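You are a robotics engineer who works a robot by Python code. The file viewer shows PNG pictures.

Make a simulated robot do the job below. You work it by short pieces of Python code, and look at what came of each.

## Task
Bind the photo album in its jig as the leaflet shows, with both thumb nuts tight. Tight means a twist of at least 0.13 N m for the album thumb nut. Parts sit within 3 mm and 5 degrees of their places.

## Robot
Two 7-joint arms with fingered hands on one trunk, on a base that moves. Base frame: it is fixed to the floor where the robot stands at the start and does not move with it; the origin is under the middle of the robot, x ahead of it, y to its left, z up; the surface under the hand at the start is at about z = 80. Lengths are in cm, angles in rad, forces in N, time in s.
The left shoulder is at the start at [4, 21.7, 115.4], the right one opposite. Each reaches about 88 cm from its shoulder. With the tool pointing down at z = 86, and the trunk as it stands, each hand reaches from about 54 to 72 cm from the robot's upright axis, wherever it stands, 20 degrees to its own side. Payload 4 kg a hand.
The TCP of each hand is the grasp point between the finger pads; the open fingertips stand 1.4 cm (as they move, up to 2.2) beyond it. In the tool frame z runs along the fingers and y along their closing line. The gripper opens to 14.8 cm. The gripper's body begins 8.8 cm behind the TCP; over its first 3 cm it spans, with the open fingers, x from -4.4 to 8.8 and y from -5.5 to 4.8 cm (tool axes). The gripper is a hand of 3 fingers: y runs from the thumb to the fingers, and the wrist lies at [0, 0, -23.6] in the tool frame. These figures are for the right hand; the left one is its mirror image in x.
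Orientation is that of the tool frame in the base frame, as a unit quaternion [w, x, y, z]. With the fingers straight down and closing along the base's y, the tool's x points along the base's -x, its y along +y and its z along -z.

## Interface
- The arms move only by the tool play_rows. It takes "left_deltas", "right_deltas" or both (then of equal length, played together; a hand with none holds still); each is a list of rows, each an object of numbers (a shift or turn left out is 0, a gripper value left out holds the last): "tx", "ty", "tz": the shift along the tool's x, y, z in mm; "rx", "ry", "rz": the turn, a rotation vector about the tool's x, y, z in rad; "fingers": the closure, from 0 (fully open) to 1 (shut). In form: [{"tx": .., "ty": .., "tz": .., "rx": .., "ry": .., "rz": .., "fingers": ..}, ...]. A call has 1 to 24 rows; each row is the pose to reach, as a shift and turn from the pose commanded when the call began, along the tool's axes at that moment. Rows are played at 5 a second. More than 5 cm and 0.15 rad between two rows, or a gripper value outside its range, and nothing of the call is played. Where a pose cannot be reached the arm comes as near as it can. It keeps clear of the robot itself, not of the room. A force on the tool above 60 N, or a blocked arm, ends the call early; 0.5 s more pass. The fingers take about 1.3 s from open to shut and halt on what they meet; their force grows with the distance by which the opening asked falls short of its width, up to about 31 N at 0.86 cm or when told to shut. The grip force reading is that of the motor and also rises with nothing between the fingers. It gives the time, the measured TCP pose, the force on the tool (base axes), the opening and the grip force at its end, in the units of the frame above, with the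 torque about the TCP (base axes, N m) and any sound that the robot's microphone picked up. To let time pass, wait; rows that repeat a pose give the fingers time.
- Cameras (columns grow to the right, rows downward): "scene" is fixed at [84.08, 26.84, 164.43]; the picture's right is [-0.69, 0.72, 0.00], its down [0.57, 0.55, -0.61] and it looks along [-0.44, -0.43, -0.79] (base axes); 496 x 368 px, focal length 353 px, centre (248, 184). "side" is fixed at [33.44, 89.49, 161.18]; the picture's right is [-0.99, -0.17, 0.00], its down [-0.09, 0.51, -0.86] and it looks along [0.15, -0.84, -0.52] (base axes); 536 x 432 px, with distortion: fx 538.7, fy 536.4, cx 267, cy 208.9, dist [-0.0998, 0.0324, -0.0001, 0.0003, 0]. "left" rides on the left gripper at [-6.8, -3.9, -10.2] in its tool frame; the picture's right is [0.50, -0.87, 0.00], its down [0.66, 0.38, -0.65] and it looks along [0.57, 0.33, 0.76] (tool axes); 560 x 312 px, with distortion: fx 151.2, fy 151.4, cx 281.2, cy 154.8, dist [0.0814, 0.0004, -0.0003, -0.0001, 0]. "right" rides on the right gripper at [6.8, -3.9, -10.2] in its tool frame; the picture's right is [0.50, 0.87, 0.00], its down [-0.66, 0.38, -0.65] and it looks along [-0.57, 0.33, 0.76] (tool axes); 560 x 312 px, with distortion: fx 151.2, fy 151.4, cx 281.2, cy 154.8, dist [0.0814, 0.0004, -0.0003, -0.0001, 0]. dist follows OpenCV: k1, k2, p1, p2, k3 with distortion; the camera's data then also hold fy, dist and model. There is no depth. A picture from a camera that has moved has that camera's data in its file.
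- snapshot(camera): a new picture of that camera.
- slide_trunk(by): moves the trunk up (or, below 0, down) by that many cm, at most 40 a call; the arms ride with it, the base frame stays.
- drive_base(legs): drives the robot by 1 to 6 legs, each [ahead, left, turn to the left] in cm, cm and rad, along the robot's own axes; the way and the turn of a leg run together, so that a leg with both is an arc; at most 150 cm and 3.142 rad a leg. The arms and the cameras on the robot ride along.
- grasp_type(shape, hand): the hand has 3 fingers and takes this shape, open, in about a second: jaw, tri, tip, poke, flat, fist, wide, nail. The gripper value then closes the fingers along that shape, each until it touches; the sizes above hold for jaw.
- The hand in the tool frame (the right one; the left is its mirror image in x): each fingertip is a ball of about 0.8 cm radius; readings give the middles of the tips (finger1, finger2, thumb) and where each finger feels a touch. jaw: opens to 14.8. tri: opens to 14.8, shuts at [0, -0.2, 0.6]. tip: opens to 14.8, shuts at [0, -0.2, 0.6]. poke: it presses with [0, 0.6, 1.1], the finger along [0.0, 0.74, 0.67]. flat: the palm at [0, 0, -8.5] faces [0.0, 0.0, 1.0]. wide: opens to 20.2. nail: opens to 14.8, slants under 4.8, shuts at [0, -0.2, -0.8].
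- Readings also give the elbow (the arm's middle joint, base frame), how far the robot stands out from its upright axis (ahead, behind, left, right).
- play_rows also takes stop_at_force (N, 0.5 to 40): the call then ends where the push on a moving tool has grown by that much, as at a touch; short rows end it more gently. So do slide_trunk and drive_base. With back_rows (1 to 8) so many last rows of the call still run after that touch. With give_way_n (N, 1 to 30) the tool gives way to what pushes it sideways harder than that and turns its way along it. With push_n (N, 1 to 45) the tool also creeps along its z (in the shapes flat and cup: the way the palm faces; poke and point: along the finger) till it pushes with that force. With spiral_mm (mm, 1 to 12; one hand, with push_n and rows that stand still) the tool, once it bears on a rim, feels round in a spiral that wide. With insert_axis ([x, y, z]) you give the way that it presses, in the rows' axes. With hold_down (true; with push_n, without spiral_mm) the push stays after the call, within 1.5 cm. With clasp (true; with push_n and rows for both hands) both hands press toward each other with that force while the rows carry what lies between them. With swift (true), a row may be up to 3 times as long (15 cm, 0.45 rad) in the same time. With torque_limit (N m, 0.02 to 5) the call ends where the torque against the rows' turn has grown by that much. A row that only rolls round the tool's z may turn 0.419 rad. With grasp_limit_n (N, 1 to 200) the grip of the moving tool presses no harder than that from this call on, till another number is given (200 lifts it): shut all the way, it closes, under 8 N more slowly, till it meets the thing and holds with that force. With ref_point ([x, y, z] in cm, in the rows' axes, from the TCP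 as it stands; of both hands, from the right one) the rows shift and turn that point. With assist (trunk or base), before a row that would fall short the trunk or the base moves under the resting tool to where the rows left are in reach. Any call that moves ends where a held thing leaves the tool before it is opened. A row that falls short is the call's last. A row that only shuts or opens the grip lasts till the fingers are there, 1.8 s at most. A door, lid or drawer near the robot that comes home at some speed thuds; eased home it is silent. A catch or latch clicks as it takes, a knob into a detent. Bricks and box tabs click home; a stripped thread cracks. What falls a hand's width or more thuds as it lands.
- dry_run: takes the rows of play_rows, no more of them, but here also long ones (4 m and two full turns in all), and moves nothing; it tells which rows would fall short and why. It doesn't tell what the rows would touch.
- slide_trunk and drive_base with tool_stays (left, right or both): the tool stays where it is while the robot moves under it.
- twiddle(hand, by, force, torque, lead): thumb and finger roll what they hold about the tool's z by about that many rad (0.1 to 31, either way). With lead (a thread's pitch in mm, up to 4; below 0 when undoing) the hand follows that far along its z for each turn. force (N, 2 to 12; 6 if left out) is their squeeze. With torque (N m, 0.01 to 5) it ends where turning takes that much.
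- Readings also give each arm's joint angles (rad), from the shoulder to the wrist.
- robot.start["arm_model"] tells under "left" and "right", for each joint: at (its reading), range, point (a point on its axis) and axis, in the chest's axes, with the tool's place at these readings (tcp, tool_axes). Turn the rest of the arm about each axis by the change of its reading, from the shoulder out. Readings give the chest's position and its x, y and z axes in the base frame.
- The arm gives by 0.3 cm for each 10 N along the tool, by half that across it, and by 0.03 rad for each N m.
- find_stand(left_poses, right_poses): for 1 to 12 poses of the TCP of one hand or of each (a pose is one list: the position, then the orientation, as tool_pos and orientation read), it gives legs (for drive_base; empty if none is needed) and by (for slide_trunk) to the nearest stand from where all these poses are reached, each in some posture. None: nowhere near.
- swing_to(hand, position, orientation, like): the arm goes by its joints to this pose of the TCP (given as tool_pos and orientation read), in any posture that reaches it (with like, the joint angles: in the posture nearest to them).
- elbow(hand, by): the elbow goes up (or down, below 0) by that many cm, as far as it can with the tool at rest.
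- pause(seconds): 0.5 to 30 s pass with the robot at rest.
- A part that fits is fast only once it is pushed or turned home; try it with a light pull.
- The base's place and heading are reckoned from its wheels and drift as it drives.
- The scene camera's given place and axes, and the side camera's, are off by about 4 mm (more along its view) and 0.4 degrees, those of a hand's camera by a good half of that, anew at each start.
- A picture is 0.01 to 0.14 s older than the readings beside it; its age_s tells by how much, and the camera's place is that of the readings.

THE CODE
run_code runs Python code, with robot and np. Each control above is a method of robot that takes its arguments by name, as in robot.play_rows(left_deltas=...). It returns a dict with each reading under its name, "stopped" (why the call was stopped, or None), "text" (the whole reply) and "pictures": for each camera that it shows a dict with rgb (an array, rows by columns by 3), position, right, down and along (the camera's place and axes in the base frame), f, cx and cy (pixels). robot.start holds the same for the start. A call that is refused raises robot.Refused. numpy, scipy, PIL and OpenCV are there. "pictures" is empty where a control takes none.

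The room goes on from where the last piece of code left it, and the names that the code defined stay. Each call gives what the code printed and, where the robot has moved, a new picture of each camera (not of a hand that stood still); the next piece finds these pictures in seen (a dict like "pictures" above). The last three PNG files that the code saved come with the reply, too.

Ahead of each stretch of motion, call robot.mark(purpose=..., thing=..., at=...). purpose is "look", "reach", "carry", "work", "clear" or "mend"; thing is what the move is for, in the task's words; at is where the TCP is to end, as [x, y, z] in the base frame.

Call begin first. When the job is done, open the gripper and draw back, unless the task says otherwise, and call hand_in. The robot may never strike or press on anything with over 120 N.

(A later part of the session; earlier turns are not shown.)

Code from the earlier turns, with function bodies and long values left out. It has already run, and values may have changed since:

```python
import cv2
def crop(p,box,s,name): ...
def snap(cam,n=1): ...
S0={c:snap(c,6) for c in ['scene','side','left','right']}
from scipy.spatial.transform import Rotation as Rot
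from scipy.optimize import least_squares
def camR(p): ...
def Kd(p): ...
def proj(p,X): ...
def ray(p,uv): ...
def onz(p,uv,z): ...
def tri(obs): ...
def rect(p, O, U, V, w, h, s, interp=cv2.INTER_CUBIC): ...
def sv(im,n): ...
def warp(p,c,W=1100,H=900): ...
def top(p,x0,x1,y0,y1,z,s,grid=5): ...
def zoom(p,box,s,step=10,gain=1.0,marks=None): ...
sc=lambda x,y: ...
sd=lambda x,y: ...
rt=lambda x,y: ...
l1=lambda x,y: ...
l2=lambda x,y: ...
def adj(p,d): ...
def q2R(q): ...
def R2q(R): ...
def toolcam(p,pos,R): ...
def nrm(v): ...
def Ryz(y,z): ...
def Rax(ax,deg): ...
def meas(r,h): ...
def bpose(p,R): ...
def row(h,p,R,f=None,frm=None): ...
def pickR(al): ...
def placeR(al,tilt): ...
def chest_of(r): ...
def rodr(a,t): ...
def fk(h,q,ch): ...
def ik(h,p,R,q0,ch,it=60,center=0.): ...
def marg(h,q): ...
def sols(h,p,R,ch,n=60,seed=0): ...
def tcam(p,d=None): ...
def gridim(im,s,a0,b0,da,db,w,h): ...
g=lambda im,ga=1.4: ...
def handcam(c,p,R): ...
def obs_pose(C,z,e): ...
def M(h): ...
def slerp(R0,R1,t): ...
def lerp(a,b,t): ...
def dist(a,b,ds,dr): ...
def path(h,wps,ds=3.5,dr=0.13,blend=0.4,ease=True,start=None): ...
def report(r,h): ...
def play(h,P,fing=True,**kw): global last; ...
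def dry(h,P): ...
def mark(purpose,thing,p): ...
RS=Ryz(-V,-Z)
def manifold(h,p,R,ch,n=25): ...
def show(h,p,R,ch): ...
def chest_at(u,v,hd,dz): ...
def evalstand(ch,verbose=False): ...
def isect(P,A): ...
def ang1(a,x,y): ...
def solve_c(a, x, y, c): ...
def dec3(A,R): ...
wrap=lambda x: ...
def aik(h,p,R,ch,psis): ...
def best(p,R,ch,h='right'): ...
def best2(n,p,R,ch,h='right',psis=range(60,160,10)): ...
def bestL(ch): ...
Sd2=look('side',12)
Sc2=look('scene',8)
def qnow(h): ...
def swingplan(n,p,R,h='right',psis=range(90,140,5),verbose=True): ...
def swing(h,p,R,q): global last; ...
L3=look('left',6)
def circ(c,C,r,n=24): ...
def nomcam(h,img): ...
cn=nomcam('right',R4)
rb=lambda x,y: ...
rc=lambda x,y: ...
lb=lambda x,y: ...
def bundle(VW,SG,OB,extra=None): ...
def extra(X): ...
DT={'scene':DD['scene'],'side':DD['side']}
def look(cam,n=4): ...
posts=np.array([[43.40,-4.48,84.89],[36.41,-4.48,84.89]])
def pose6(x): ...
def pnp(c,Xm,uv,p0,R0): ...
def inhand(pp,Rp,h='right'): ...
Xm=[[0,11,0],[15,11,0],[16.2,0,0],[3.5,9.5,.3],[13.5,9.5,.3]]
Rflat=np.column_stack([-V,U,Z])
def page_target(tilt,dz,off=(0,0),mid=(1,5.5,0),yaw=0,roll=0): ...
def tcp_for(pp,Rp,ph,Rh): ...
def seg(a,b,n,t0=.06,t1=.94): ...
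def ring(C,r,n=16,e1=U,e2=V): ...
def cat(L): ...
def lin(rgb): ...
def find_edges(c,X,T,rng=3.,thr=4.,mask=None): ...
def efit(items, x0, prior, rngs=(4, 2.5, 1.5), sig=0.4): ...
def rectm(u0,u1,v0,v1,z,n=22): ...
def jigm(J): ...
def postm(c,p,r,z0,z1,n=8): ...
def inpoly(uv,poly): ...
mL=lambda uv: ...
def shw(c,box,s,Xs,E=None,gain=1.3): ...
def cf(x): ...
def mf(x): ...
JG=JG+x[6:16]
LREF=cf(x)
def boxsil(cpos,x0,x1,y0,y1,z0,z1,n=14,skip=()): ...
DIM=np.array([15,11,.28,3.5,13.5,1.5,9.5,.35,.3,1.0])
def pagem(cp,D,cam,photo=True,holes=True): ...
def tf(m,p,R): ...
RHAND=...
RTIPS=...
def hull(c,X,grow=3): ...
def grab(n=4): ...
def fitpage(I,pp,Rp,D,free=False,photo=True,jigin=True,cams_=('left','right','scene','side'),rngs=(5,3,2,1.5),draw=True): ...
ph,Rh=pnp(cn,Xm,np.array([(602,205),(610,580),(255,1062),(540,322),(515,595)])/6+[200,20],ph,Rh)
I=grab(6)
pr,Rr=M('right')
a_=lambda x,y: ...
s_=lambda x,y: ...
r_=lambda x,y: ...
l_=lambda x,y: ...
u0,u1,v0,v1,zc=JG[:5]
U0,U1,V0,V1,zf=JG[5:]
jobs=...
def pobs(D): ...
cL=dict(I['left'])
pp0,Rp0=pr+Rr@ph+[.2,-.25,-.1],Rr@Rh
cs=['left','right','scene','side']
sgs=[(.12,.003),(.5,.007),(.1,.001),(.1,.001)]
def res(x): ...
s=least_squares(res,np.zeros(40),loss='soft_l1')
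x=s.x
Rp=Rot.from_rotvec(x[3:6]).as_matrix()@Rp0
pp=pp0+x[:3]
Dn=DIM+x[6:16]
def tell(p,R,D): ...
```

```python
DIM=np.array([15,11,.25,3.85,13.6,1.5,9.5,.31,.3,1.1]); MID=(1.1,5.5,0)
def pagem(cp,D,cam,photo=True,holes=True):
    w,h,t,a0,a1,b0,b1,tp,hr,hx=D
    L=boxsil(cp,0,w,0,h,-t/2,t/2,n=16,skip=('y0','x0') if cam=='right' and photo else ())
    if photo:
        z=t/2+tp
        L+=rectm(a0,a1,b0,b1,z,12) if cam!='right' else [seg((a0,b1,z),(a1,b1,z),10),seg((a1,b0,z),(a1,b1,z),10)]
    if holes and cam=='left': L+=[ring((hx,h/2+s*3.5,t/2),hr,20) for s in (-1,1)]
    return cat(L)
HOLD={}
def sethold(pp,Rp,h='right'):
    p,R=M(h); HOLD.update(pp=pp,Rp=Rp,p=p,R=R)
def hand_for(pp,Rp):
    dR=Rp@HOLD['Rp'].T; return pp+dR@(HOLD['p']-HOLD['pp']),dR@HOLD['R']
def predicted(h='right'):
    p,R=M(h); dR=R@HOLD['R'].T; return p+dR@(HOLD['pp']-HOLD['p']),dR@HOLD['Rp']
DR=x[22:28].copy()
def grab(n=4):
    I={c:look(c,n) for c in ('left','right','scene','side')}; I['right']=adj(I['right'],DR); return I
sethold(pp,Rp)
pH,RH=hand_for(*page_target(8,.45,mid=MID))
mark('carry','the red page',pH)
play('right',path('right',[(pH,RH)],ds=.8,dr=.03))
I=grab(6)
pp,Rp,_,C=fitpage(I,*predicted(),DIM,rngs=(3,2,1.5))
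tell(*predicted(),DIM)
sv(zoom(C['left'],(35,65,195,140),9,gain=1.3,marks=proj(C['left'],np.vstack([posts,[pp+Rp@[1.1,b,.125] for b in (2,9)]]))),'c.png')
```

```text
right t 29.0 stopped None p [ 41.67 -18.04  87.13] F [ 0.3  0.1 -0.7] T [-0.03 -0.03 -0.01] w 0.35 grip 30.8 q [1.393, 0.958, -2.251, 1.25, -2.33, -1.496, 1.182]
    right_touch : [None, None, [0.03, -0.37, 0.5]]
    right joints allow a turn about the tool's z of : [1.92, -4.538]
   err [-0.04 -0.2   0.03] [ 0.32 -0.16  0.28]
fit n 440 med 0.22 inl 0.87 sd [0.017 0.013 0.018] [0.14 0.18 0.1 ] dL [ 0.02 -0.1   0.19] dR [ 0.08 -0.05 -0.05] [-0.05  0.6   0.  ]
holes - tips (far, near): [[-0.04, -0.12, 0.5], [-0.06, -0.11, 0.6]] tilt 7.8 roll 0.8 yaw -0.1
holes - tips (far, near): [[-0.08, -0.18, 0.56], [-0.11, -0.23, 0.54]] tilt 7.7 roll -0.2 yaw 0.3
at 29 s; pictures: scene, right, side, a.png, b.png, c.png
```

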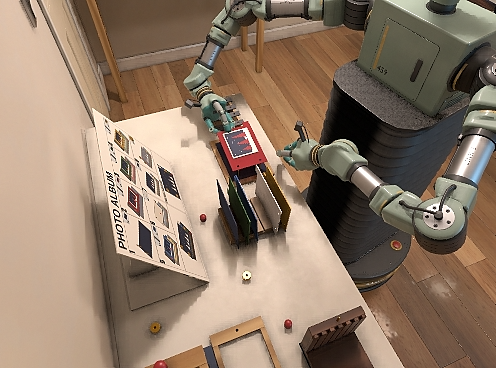

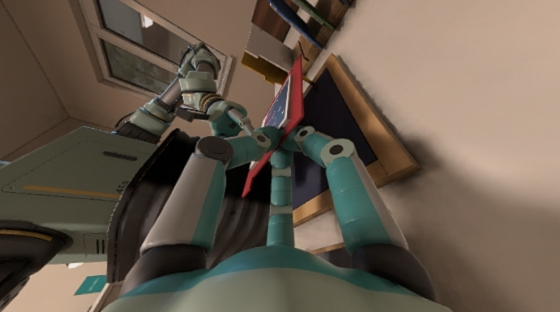

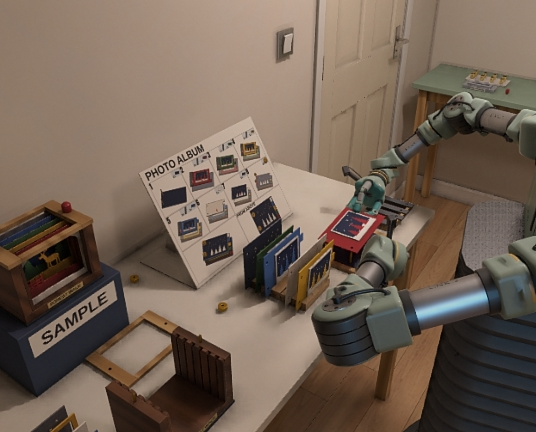

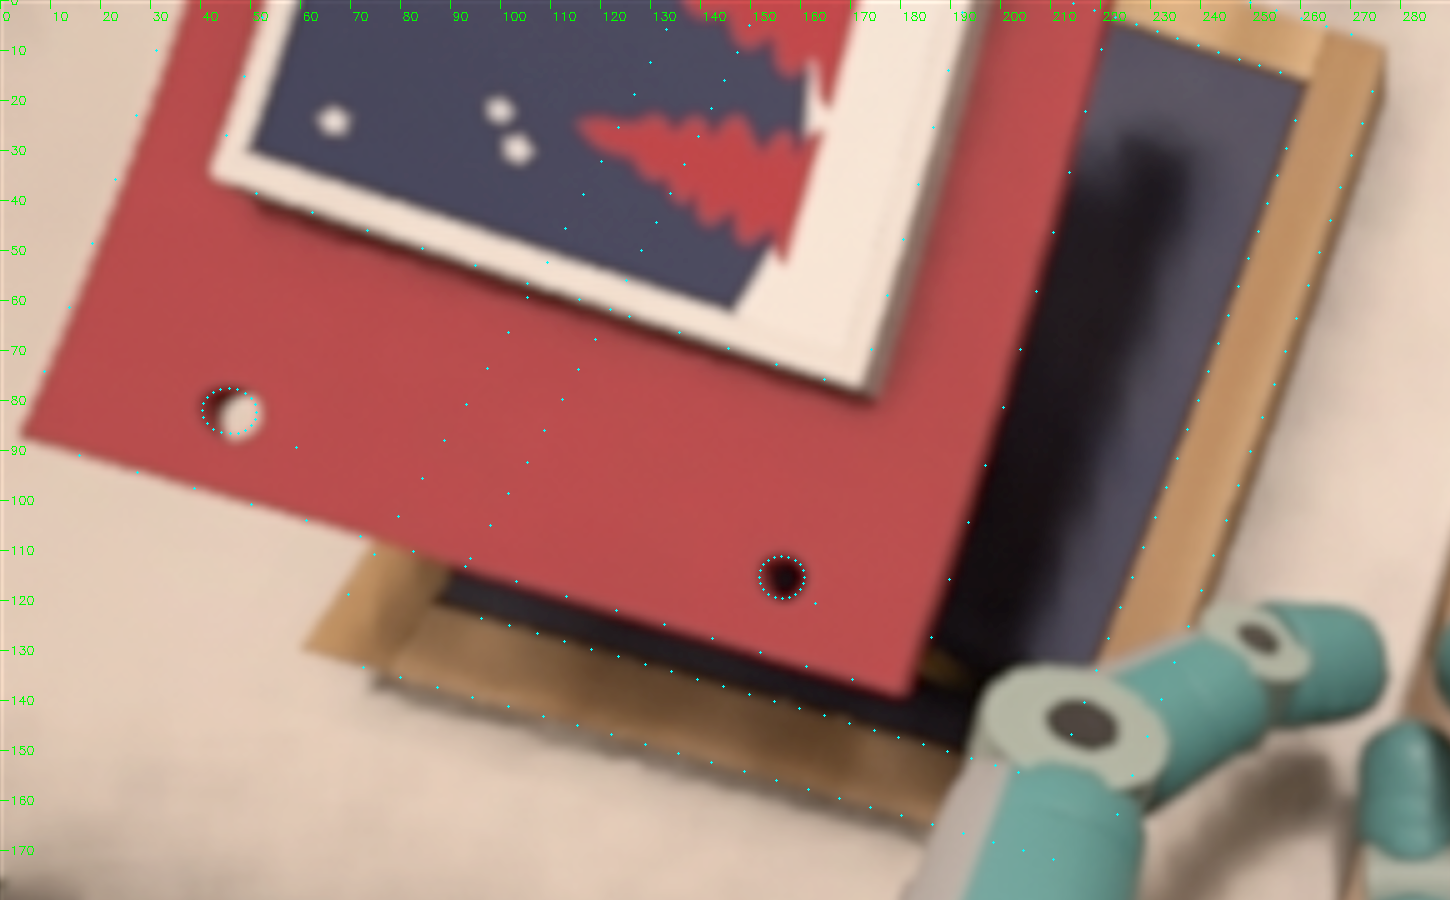

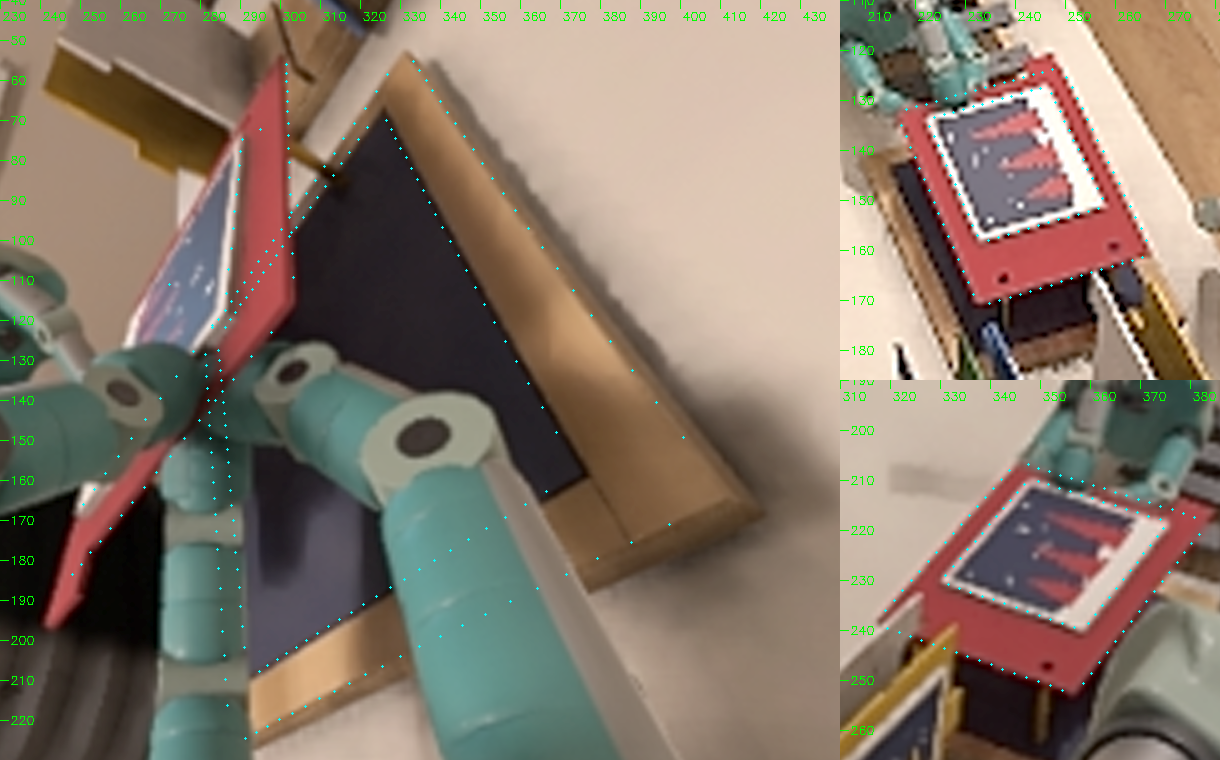

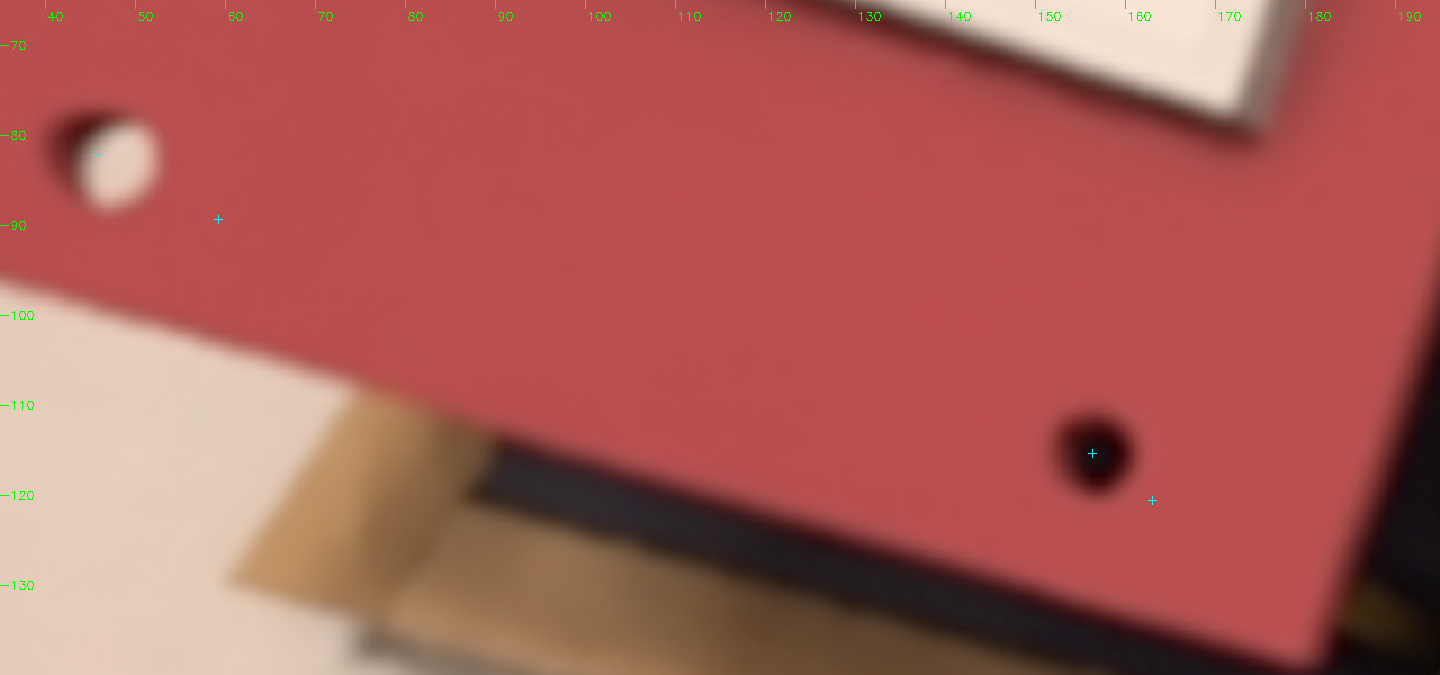

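```python
def calib(c,mask,sp,sr,model=None,rngs=(2.5,1.5,1.2)):
    x,inf=efit([(lambda x:adj(c,x),lambda x:model or jigm(JG),mask)],np.zeros(6),lambda x:np.r_[x[:3]/sp,x[3:]/sr],rngs=rngs)
    return adj(c,x),x,inf
inner=cat(rectm(*JG[:5],n=30))
for nm,c0,mk in (('scene',Sc2,lambda uv:uv[:,1]<164),('side',Sd2,lambda uv:(uv[:,0]>334)&~inpoly(uv,[(352,275),(362,250),(372,232),(410,232),(410,300)]))):
    raw=dict(c0); raw.update({k:adj(tcam(S0[nm]),DT[nm])[k] for k in('position','right','down','along')})
    c,x,inf=calib(raw,mk,.1,.0002,inner); print(nm,x.round(3),inf['n'],inf['med'],(proj(c,posts)-proj(raw,posts)).round(2).tolist())
    DT[nm]=DT[nm]+x
def setpose(c,ref): c=dict(c); c.update({k:ref[k] for k in('position','right','down','along')}); return c
def leftcal(img,hp,jigin=True):
    c,x,inf=calib(setpose(img,LREF),lambda uv:~inpoly(uv,hp)&mL(uv),.05,.0015,None if jigin else cat(rectm(*JG[5:10],n=30)))
    print('left cal',x[:3].round(2),np.degrees(x[3:]).round(2),inf['n'],inf['med'],'tips',proj(c,posts).round(1).tolist()); return c
_=leftcal(L3,[(0,0),(75,0),(75,90),(0,110)])
def fitpage(I,pp,Rp,D,photo=True,cams_=('left','right','scene','side'),rngs=(3,2,1.5),draw=True,jigin=True,model=None):
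    pr,Rr=M('right'); piv=np.array(MID); model=model or pagem
    out=cat(rectm(-.1,D[0]+1.3,-.1,D[1]+.1,0,12))[0]@Rp.T+pp
    stack=np.array([[a,b,z] for a in(34.2,45.6) for b in(-3.2,-19.9) for z in(81,STK[0])])
    def occ(c): return hull(c,np.vstack([out,stack]) if STK[0]>81.1 else out,5)
    I=dict(I); I['left']=leftcal(I['left'],occ(setpose(I['left'],LREF)),jigin)
    def pg(x):
        R=Rot.from_rotvec(x[3:6]).as_matrix()@Rp; return pp+Rp@piv+x[:3]-R@piv,R
    cfs={'left':lambda x:I['left'],'right':lambda x:adj(I['right'],x[6:12]),'scene':lambda x:I['scene'],'side':lambda x:I['side']}
    items=[]
    for c in cams_:
        cp=Rp.T@(I[c]['position']-pp)
        hb=hull(I[c],pr+np.array([[a,b,cc] for a in(-1.6,1.6) for b in(-1.6,1.6) for cc in (-3,1.5)])@Rr.T,1)
        mk=mL if c=='left' else (lambda uv:~inpoly(uv,RTIPS)) if c=='right' else (lambda uv,hb=hb:~inpoly(uv,hb))
        items.append((cfs[c],lambda x,c=c,cp=cp:tf(model(cp,D,c,photo),*pg(x)),mk))
        if c=='right':
            hp=occ(I[c]); items.append((cfs[c],lambda x:cat(rectm(*JG[:5],n=30)+[seg((JG[5],JG[7],JG[9]),(JG[6],JG[7],JG[9]),20)]),lambda uv,hp=hp:~inpoly(uv,hp)&~inpoly(uv,RHAND)&~inpoly(uv,RTIPS)))
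    x,inf=efit(items,np.zeros(12),lambda x:np.r_[x[:3]/.5,x[3:6]/.05,x[6:9]/.2,x[9:12]/.005],rngs=rngs)
    p,R=pg(x); C={c:cfs[c](x) for c in cfs}
    print('fit n',inf['n'],'med',inf['med'],'inl',inf['inl'],'dR',x[6:9].round(2),np.degrees(x[9:12]).round(2)); tell(p,R,D)
    if draw:
        Xs={c:[it[1](x)[0][e[2]] for it,e in zip(items,inf['E']) if it[0] is cfs[c]] for c in cfs}
        a=shw(C['left'],(0,0,240,160),5,Xs['left']+[posts])
        b=np.hstack([shw(C['right'],(230,40,430,230),4,Xs['right']),np.vstack([shw(C['scene'],(205,110,285,186),5,Xs['scene']),shw(C['side'],(310,190,390,266),5,Xs['side'])])])
        sv(np.vstack([a,b]),'a.png')
    return p,R,C
STK=[80.98]
I=grab(6)
for cs_ in (('left',),('left','scene'),('left','side'),('left','right'),('scene','side'),('left','right','scene','side')):
    print(cs_); p1,R1,C=fitpage(I,pp,Rp,DIM,cams_=cs_)
```

```text
scene [-0.187 -0.038 -0.322  0.     0.    -0.   ] 73 0.17 [[-0.58, -0.44], [-0.51, -0.46]]
side [-0.042 -0.066 -0.052  0.     0.    -0.   ] 48 0.16 [[-0.27, -0.13], [-0.27, -0.13]]
left cal [0.01 0.03 0.04] [-0.01  0.01  0.  ] 112 0.09 tips [[57.1, 87.9], [162.0, 119.5]]
('left',)
left cal [0.02 0.03 0.03] [-0.02  0.    0.  ] 77 0.06 tips [[57.1, 87.9], [162.0, 119.5]]
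fit n 92 med 0.35 inl 0.75 dR [0. 0. 0.] [0. 0. 0.]
holes - tips (far, near): [[-0.07, -0.08, 0.39], [-0.09, -0.05, 0.52]] tilt 8.7 roll 1.0 yaw -0.3
('left', 'scene')
left cal [0.02 0.03 0.03] [-0.02  0.    0.  ] 77 0.06 tips [[57.1, 87.9], [162.0, 119.5]]
fit n 184 med 0.22 inl 0.85 dR [0. 0. 0.] [0. 0. 0.]
holes - tips (far, near): [[-0.07, -0.08, 0.39], [-0.09, -0.06, 0.52]] tilt 8.7 roll 1.0 yaw -0.3
('left', 'side')
left cal [0.02 0.03 0.03] [-0.02  0.    0.  ] 77 0.06 tips [[57.1, 87.9], [162.0, 119.5]]
fit n 186 med 0.25 inl 0.76 dR [0. 0. 0.] [0. 0. 0.]
holes - tips (far, near): [[-0.13, -0.06, 0.44], [-0.16, -0.04, 0.6]] tilt 8.0 roll 1.3 yaw -0.4
('left', 'right')
left cal [0.02 0.03 0.03] [-0.02  0.    0.  ] 77 0.06 tips [[57.1, 87.9], [162.0, 119.5]]
fit n 177 med 0.21 inl 0.81 dR [ 0.05  0.04 -0.04] [-0.23  1.14  0.06]
holes - tips (far, near): [[-0.15, -0.06, 0.45], [-0.17, -0.04, 0.61]] tilt 8.2 roll 1.3 yaw -0.3
('scene', 'side')
left cal [0.02 0.03 0.03] [-0.02  0.    0.  ] 77 0.06 tips [[57.1, 87.9], [162.0, 119.5]]
fit n 184 med 0.2 inl 0.89 dR [0. 0. 0.] [0. 0. 0.]
holes - tips (far, near): [[-0.09, -0.11, 0.41], [-0.11, -0.07, 0.59]] tilt 7.3 roll 1.4 yaw -0.5
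('left', 'right', 'scene', 'side')
left cal [0.02 0.03 0.03] [-0.02  0.    0.  ] 77 0.06 tips [[57.1, 87.9], [162.0, 119.5]]
fit n 361 med 0.2 inl 0.87 dR [-0.01  0.08 -0.23] [ 0.09  1.13 -0.01]
holes - tips (far, near): [[-0.11, -0.07, 0.43], [-0.13, -0.05, 0.58]] tilt 7.9 roll 1.2 yaw -0.3
at 29 s; pictures: a.png
```

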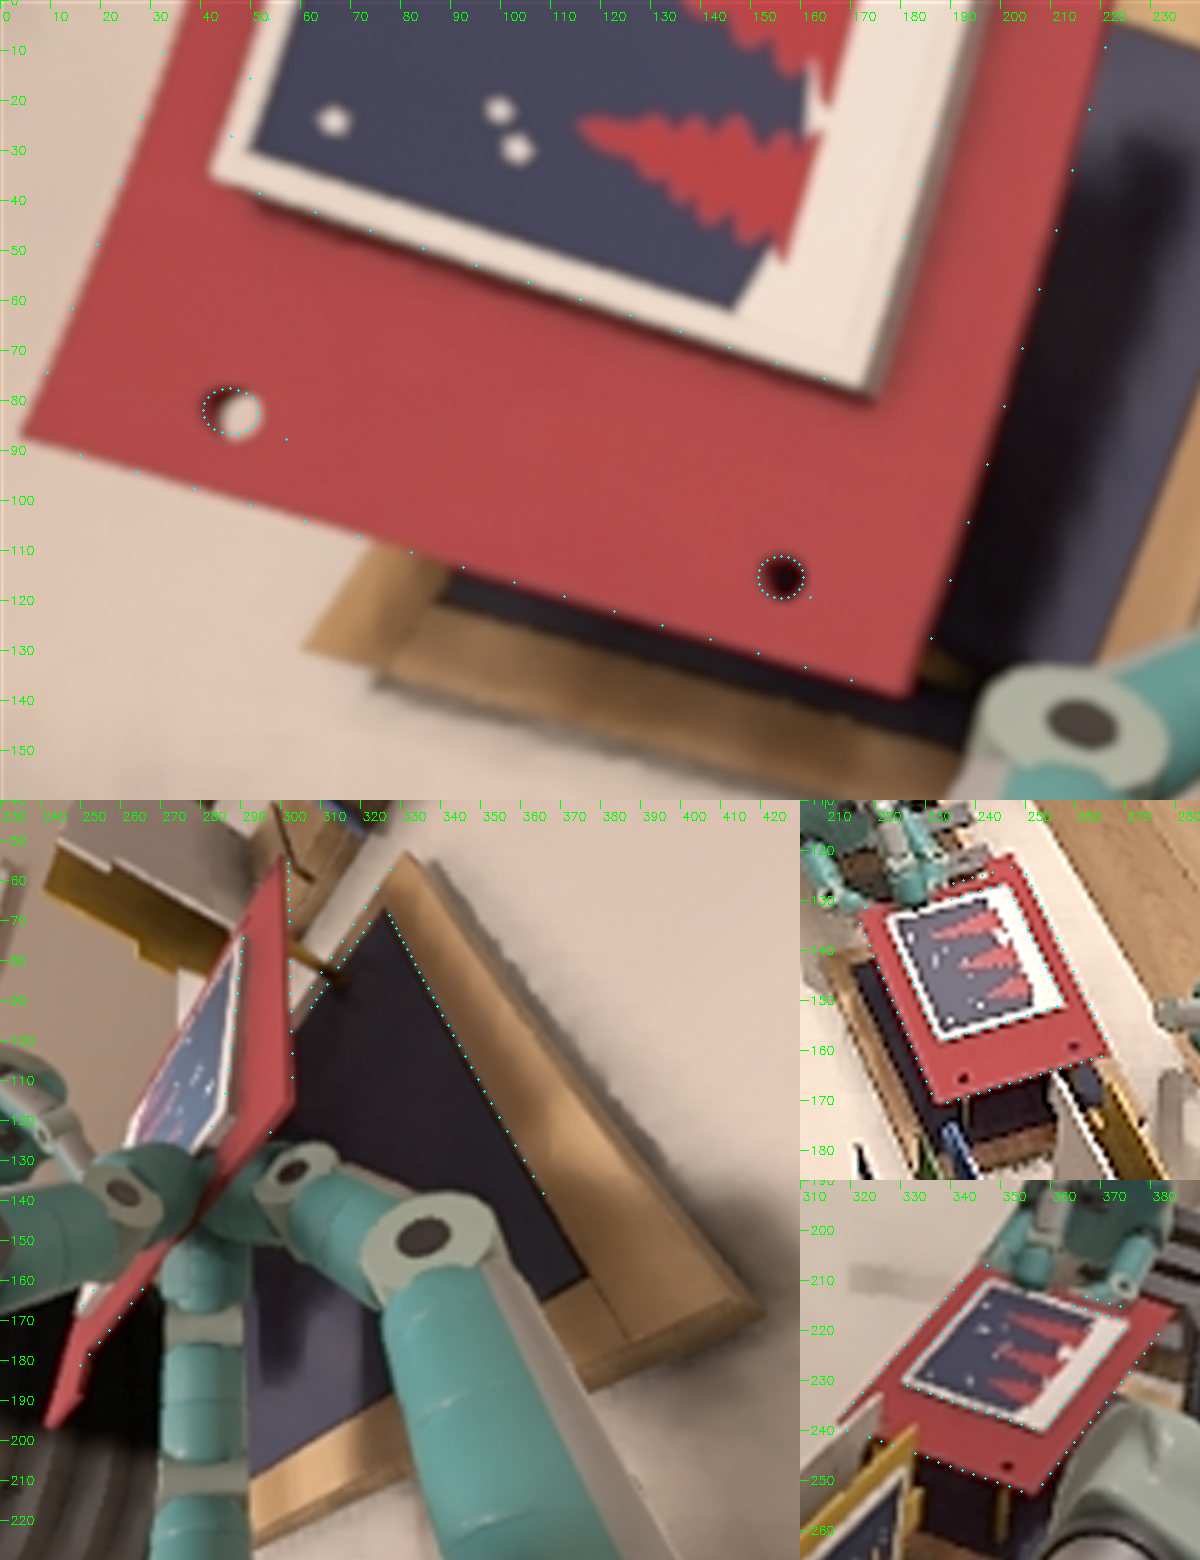

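```python
sethold(p1+[.02,0,-.02],R1)
w1=hand_for(*page_target(8,.38,mid=MID,roll=.5)); w2=hand_for(*page_target(9,-.55,mid=MID,roll=.5))
mark('carry','the red page',w2[0])
play('right',[(*w1,1.),(*w1,1.)]+path('right',[w2],ds=.25,start=(*w1,1.),ease=False),stop_at_force=4)
I=grab(4); tell(*predicted(),DIM)
p1,R1,C=fitpage(I,*predicted(),DIM,rngs=(5,3,2,1.5))
sv(zoom(C['left'],(35,65,195,145),9,gain=1.3),'b.png')
```

```text
right t 30.4 stopped None p [ 42.03 -17.9   86.28] F [-0.7  0.5 -0.2] T [-0.04 -0.01  0.02] w 0.35 grip 31.0 q [1.388, 0.946, -2.255, 1.234, -2.342, -1.482, 1.164]
    right_touch : [None, None, [-0.03, -0.44, 0.47]]
    right joints allow a turn about the tool's z of : [1.92, -4.363]
   err [ 0.21  0.04 -0.1 ] [-0.08 -0.22 -0.36]
holes - tips (far, near): [[0.31, 0.04, -0.69], [0.29, 0.07, -0.66]] tilt 9.1 roll 0.3 yaw -0.4
left cal [0.02 0.03 0.03] [-0.02  0.    0.01] 60 0.05 tips [[57.0, 87.9], [162.0, 119.5]]
fit n 356 med 0.19 inl 0.83 dR [-0.12 -0.06 -0.35] [ 0.45  1.68 -0.09]
holes - tips (far, near): [[0.05, 0.03, -0.54], [0.02, 0.01, -0.42]] tilt 8.3 roll 1.0 yaw 0.0
at 30 s; pictures: scene, right, side, a.png, b.png
```

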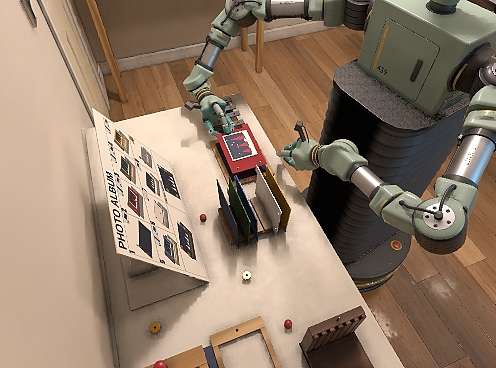

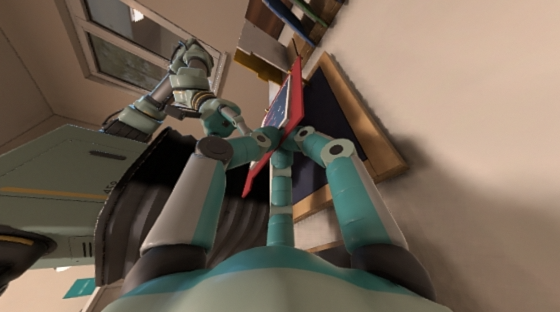

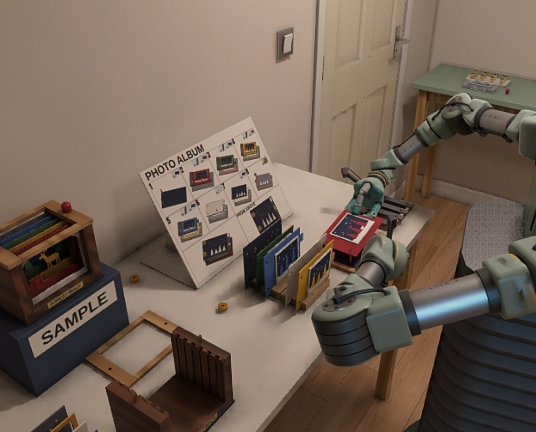

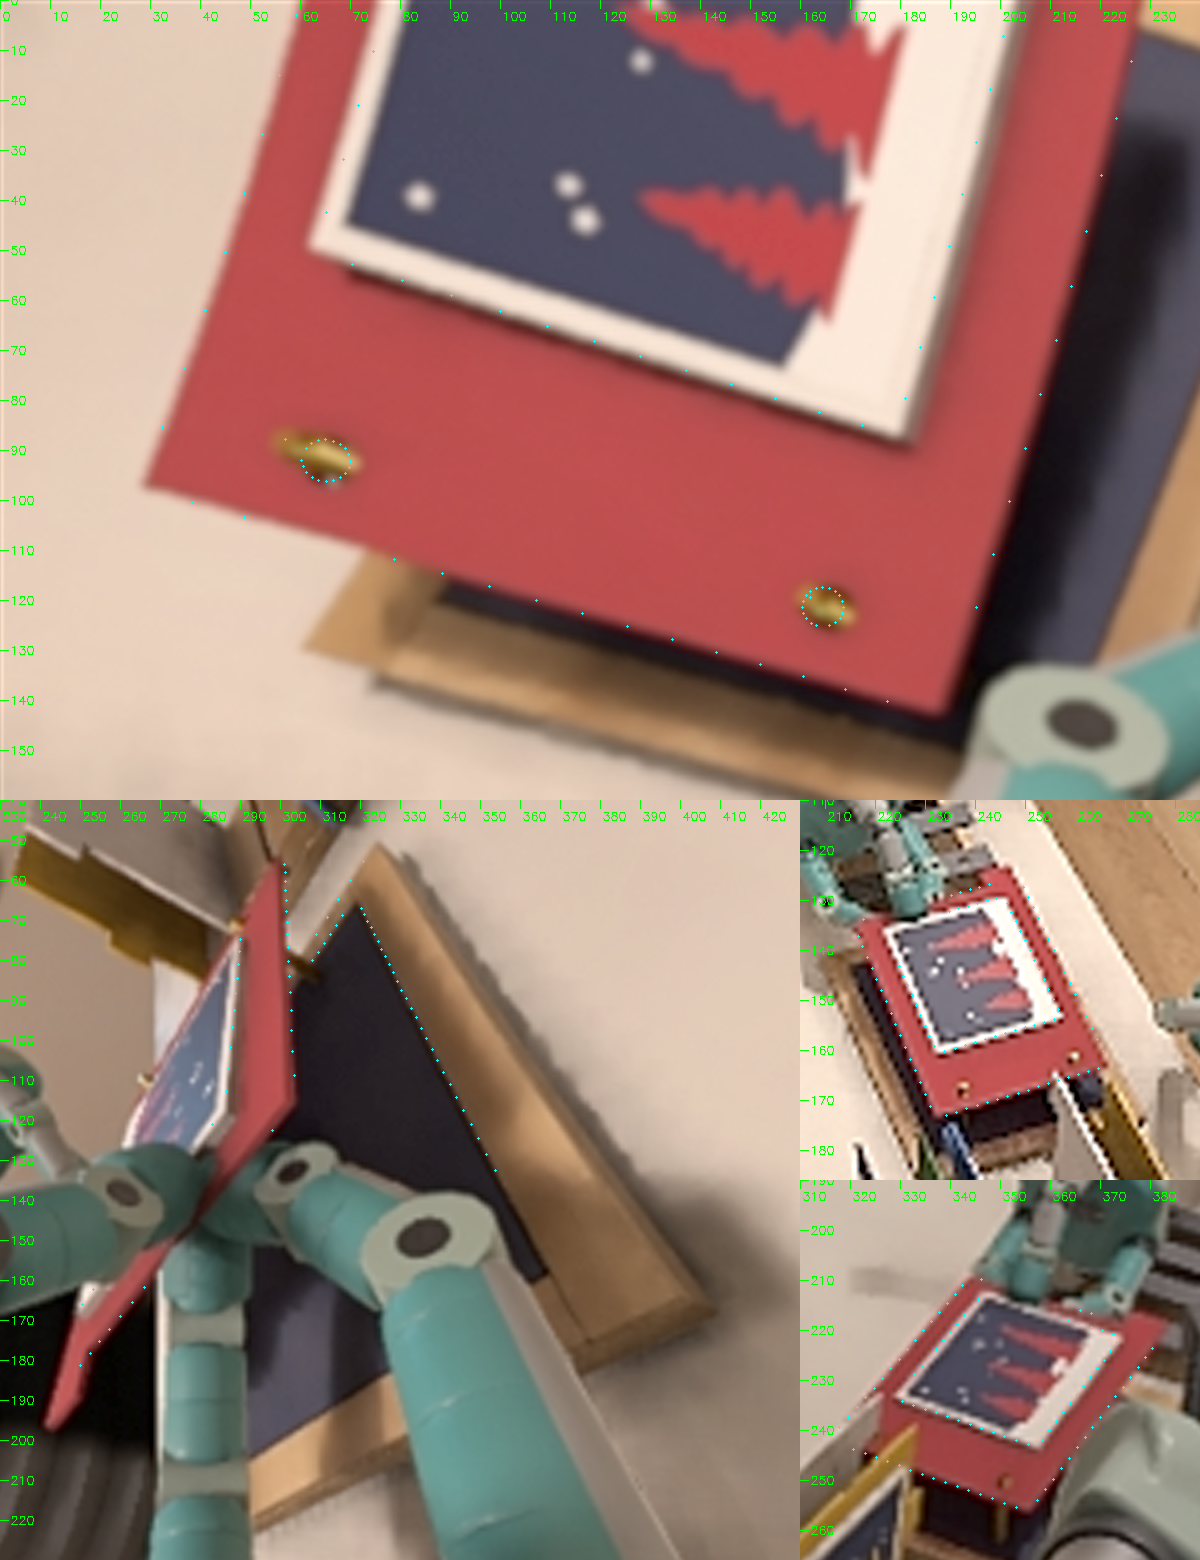

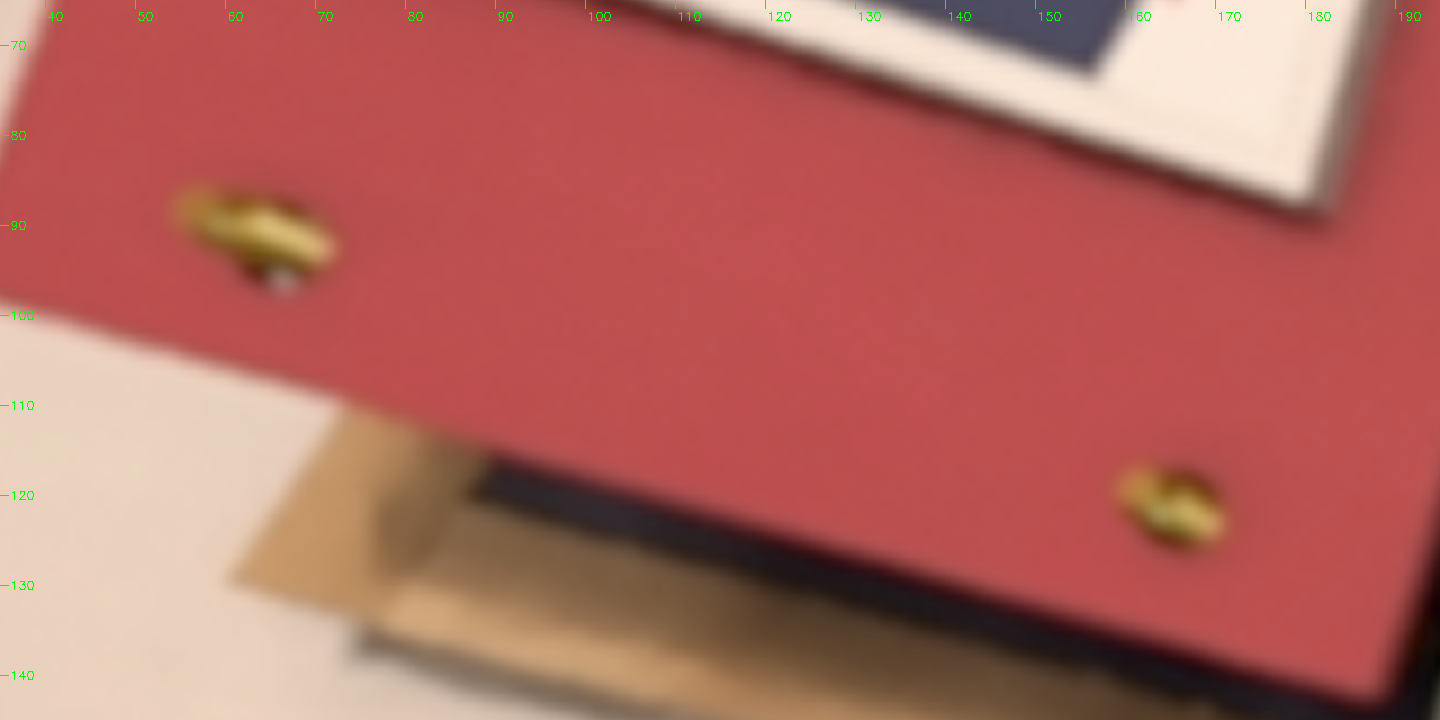

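```python
sethold(p1,R1)
def slide_down(dz0,dz1,t0,t1,n,roll=.7):
    return [(*hand_for(*page_target(t0+(t1-t0)*k,dz0+(dz1-dz0)*k,mid=MID,roll=roll)),1.) for k in np.linspace(0,1,n+1)[1:]]
P=slide_down(-.5,-3.0,8.4,13.5,6); print(P[-1][0],P[-1][0]-9.4*P[-1][1][:,2])
mark('carry','the red page',P[-1][0])
r=play('right',P,stop_at_force=5)
sv(zoom(look('left',2),(0,0,290,180),4,gain=1.3),'a.png')
if not r['stopped']:
    p0,R0=M('right'); z=R0[:,2]
    mark('clear','the red page',p0-5*z+[0,0,2])
    P=[(p0,R0,.9),(p0,R0,.84),(p0-.5*z,R0,.8),(p0-1.2*z,R0,.78),(p0-2.2*z,R0,.78),(p0-3.5*z+[0,0,.6],R0,.78),(p0-4.6*z+[0,0,2],R0,.78),(p0-5*z+[0,0,4],R0,.78),(p0-5*z+[0,0,5],R0,.78)]
    play('right',P)
sv(zoom(look('left',2),(0,0,290,180),4,gain=1.3),'b.png')
```

```text
[ 42.001 -17.691  84.974] [ 43.053 -26.811  86.993]
right t 32.0 stopped None p [ 41.8  -17.52  85.2 ] F [-0.1  0.2 -0.8] T [-0.03  0.03 -0.01] w 0.34 grip 30.9 q [1.442, 0.946, -2.307, 1.279, -2.426, -1.368, 1.147]
    right_touch : [None, None, [0.05, -0.35, 0.51]]
    right joints allow a turn about the tool's z of : [1.92, -4.363]
   err [-0.2   0.17  0.23] [-0.25  0.06 -0.11]
right t 35.1 stopped None p [ 42.42 -22.37  90.95] F [ 0.5 -0.4 -0.2] T [0.01 0.02 0.  ] w 3.32 grip 0.1 q [1.592, 1.061, -2.332, 1.293, -2.478, -1.484, 1.321]
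    right joints allow a turn about the tool's z of : [1.745, -4.538]
   err [ 0.07  0.   -0.34] [-0.18  0.04  0.07]
at 35 s; pictures: scene, right, side, a.png, b.png
```

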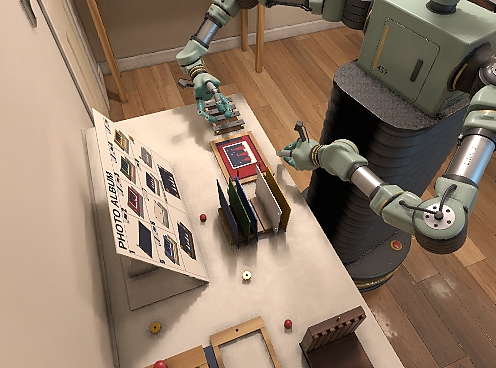

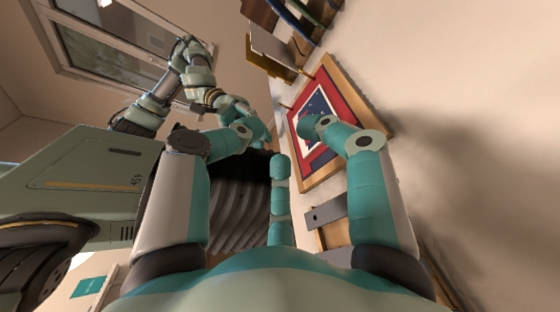

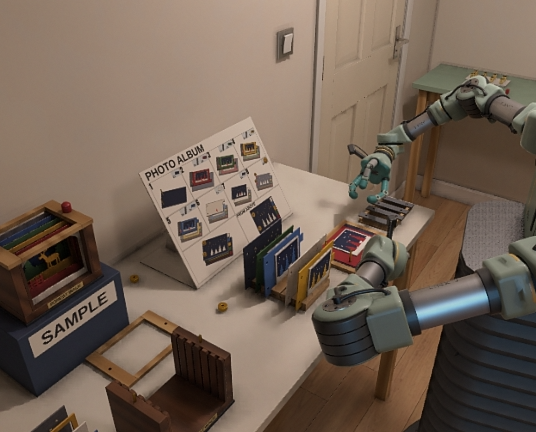

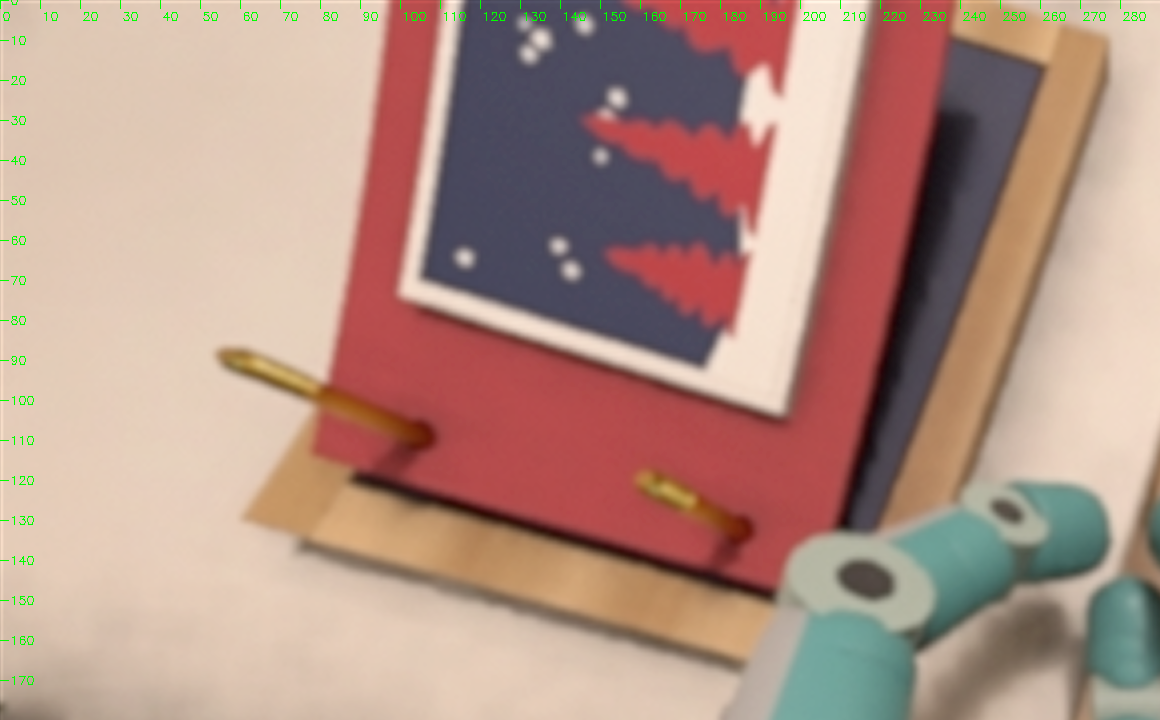

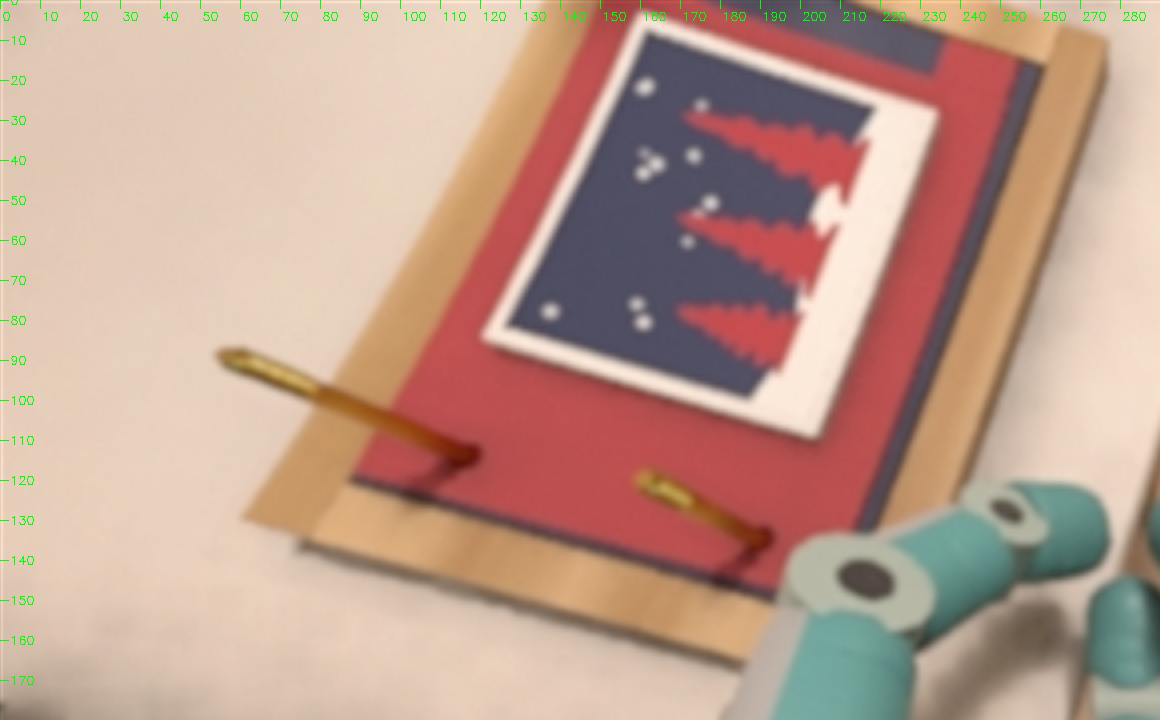

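```python
STK[0]=81.55
pS=np.array([39.6,-26.7,87.5])
q1=swingplan('s',pS,RS,psis=range(100,130,5)); print(qnow('right'))
```

```text
(np.float64(0.57), 100, array([ 1.663,  1.054, -1.85 ,  1.91 , -2.084,  1.635, -0.995]), array([ 23.81 , -49.028, 116.75 ]))
   [ 41.9 -22.3  91.4] [-0.11  0.97 -0.22] cam [ 50. -31.  97.]
   [ 48.9 -19.7  92.9] [ 0.18  0.96 -0.21] cam [ 53. -30. 100.]
   [ 54.6 -19.2  93.4] [ 0.43  0.87 -0.25] cam [ 56. -29. 102.]
   [ 58.3 -20.1  92.7] [ 0.6   0.72 -0.35] cam [ 57. -29. 102.]
   [ 59.5 -21.6  91. ] [ 0.67  0.56 -0.5 ] cam [ 58. -28. 102.]
   [ 57.9 -23.2  88.9] [ 0.63  0.39 -0.67] cam [ 57. -27. 101.]
   [ 53.7 -24.6  87.1] [ 0.49  0.24 -0.84] cam [ 55. -26. 100.]
   [ 47.4 -25.7  86.4] [ 0.27  0.11 -0.96] cam [ 52. -24.  98.]
   [ 39.6 -26.7  87.5] [-0.  0. -1.] cam [ 46. -23.  98.]
[ 1.592  1.061 -2.332  1.293 -2.478 -1.484  1.321]
at 35 s; pictures: none, as the robot has not moved
```

```python
mark('reach','the first spacer strip',pS)
swing('right',pS,RS,q1)
Rs1=look('right',6)
ST={1:(38.88,-26.1),2:(38.72,-30.6),3:(38.87,-34.53),4:(38.9,-38.7)}
def striplines(u,v,z=81.7): return cat(rectm(u-5.5,u+5.5,v-1.1,v+1.1,z,14)+[ring((u+s*3.5,v,z),.3,10) for s in(-1,1)])
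sv(shw(Rs1,(60,0,500,312),3,[striplines(*ST[k])[0] for k in ST]+[jigm(JG)[0]]),'a.png')
```

```text
right t 41.0 stopped None p [ 39.67 -26.73  87.5 ] F [ 0.2  0.8 -0.2] T [ 0.02 -0.    0.  ] w 3.32 grip 0.1 q [1.682, 1.058, -1.861, 1.936, -2.084, 1.641, -0.977]
at 41 s; pictures: scene, right, side, a.png
```

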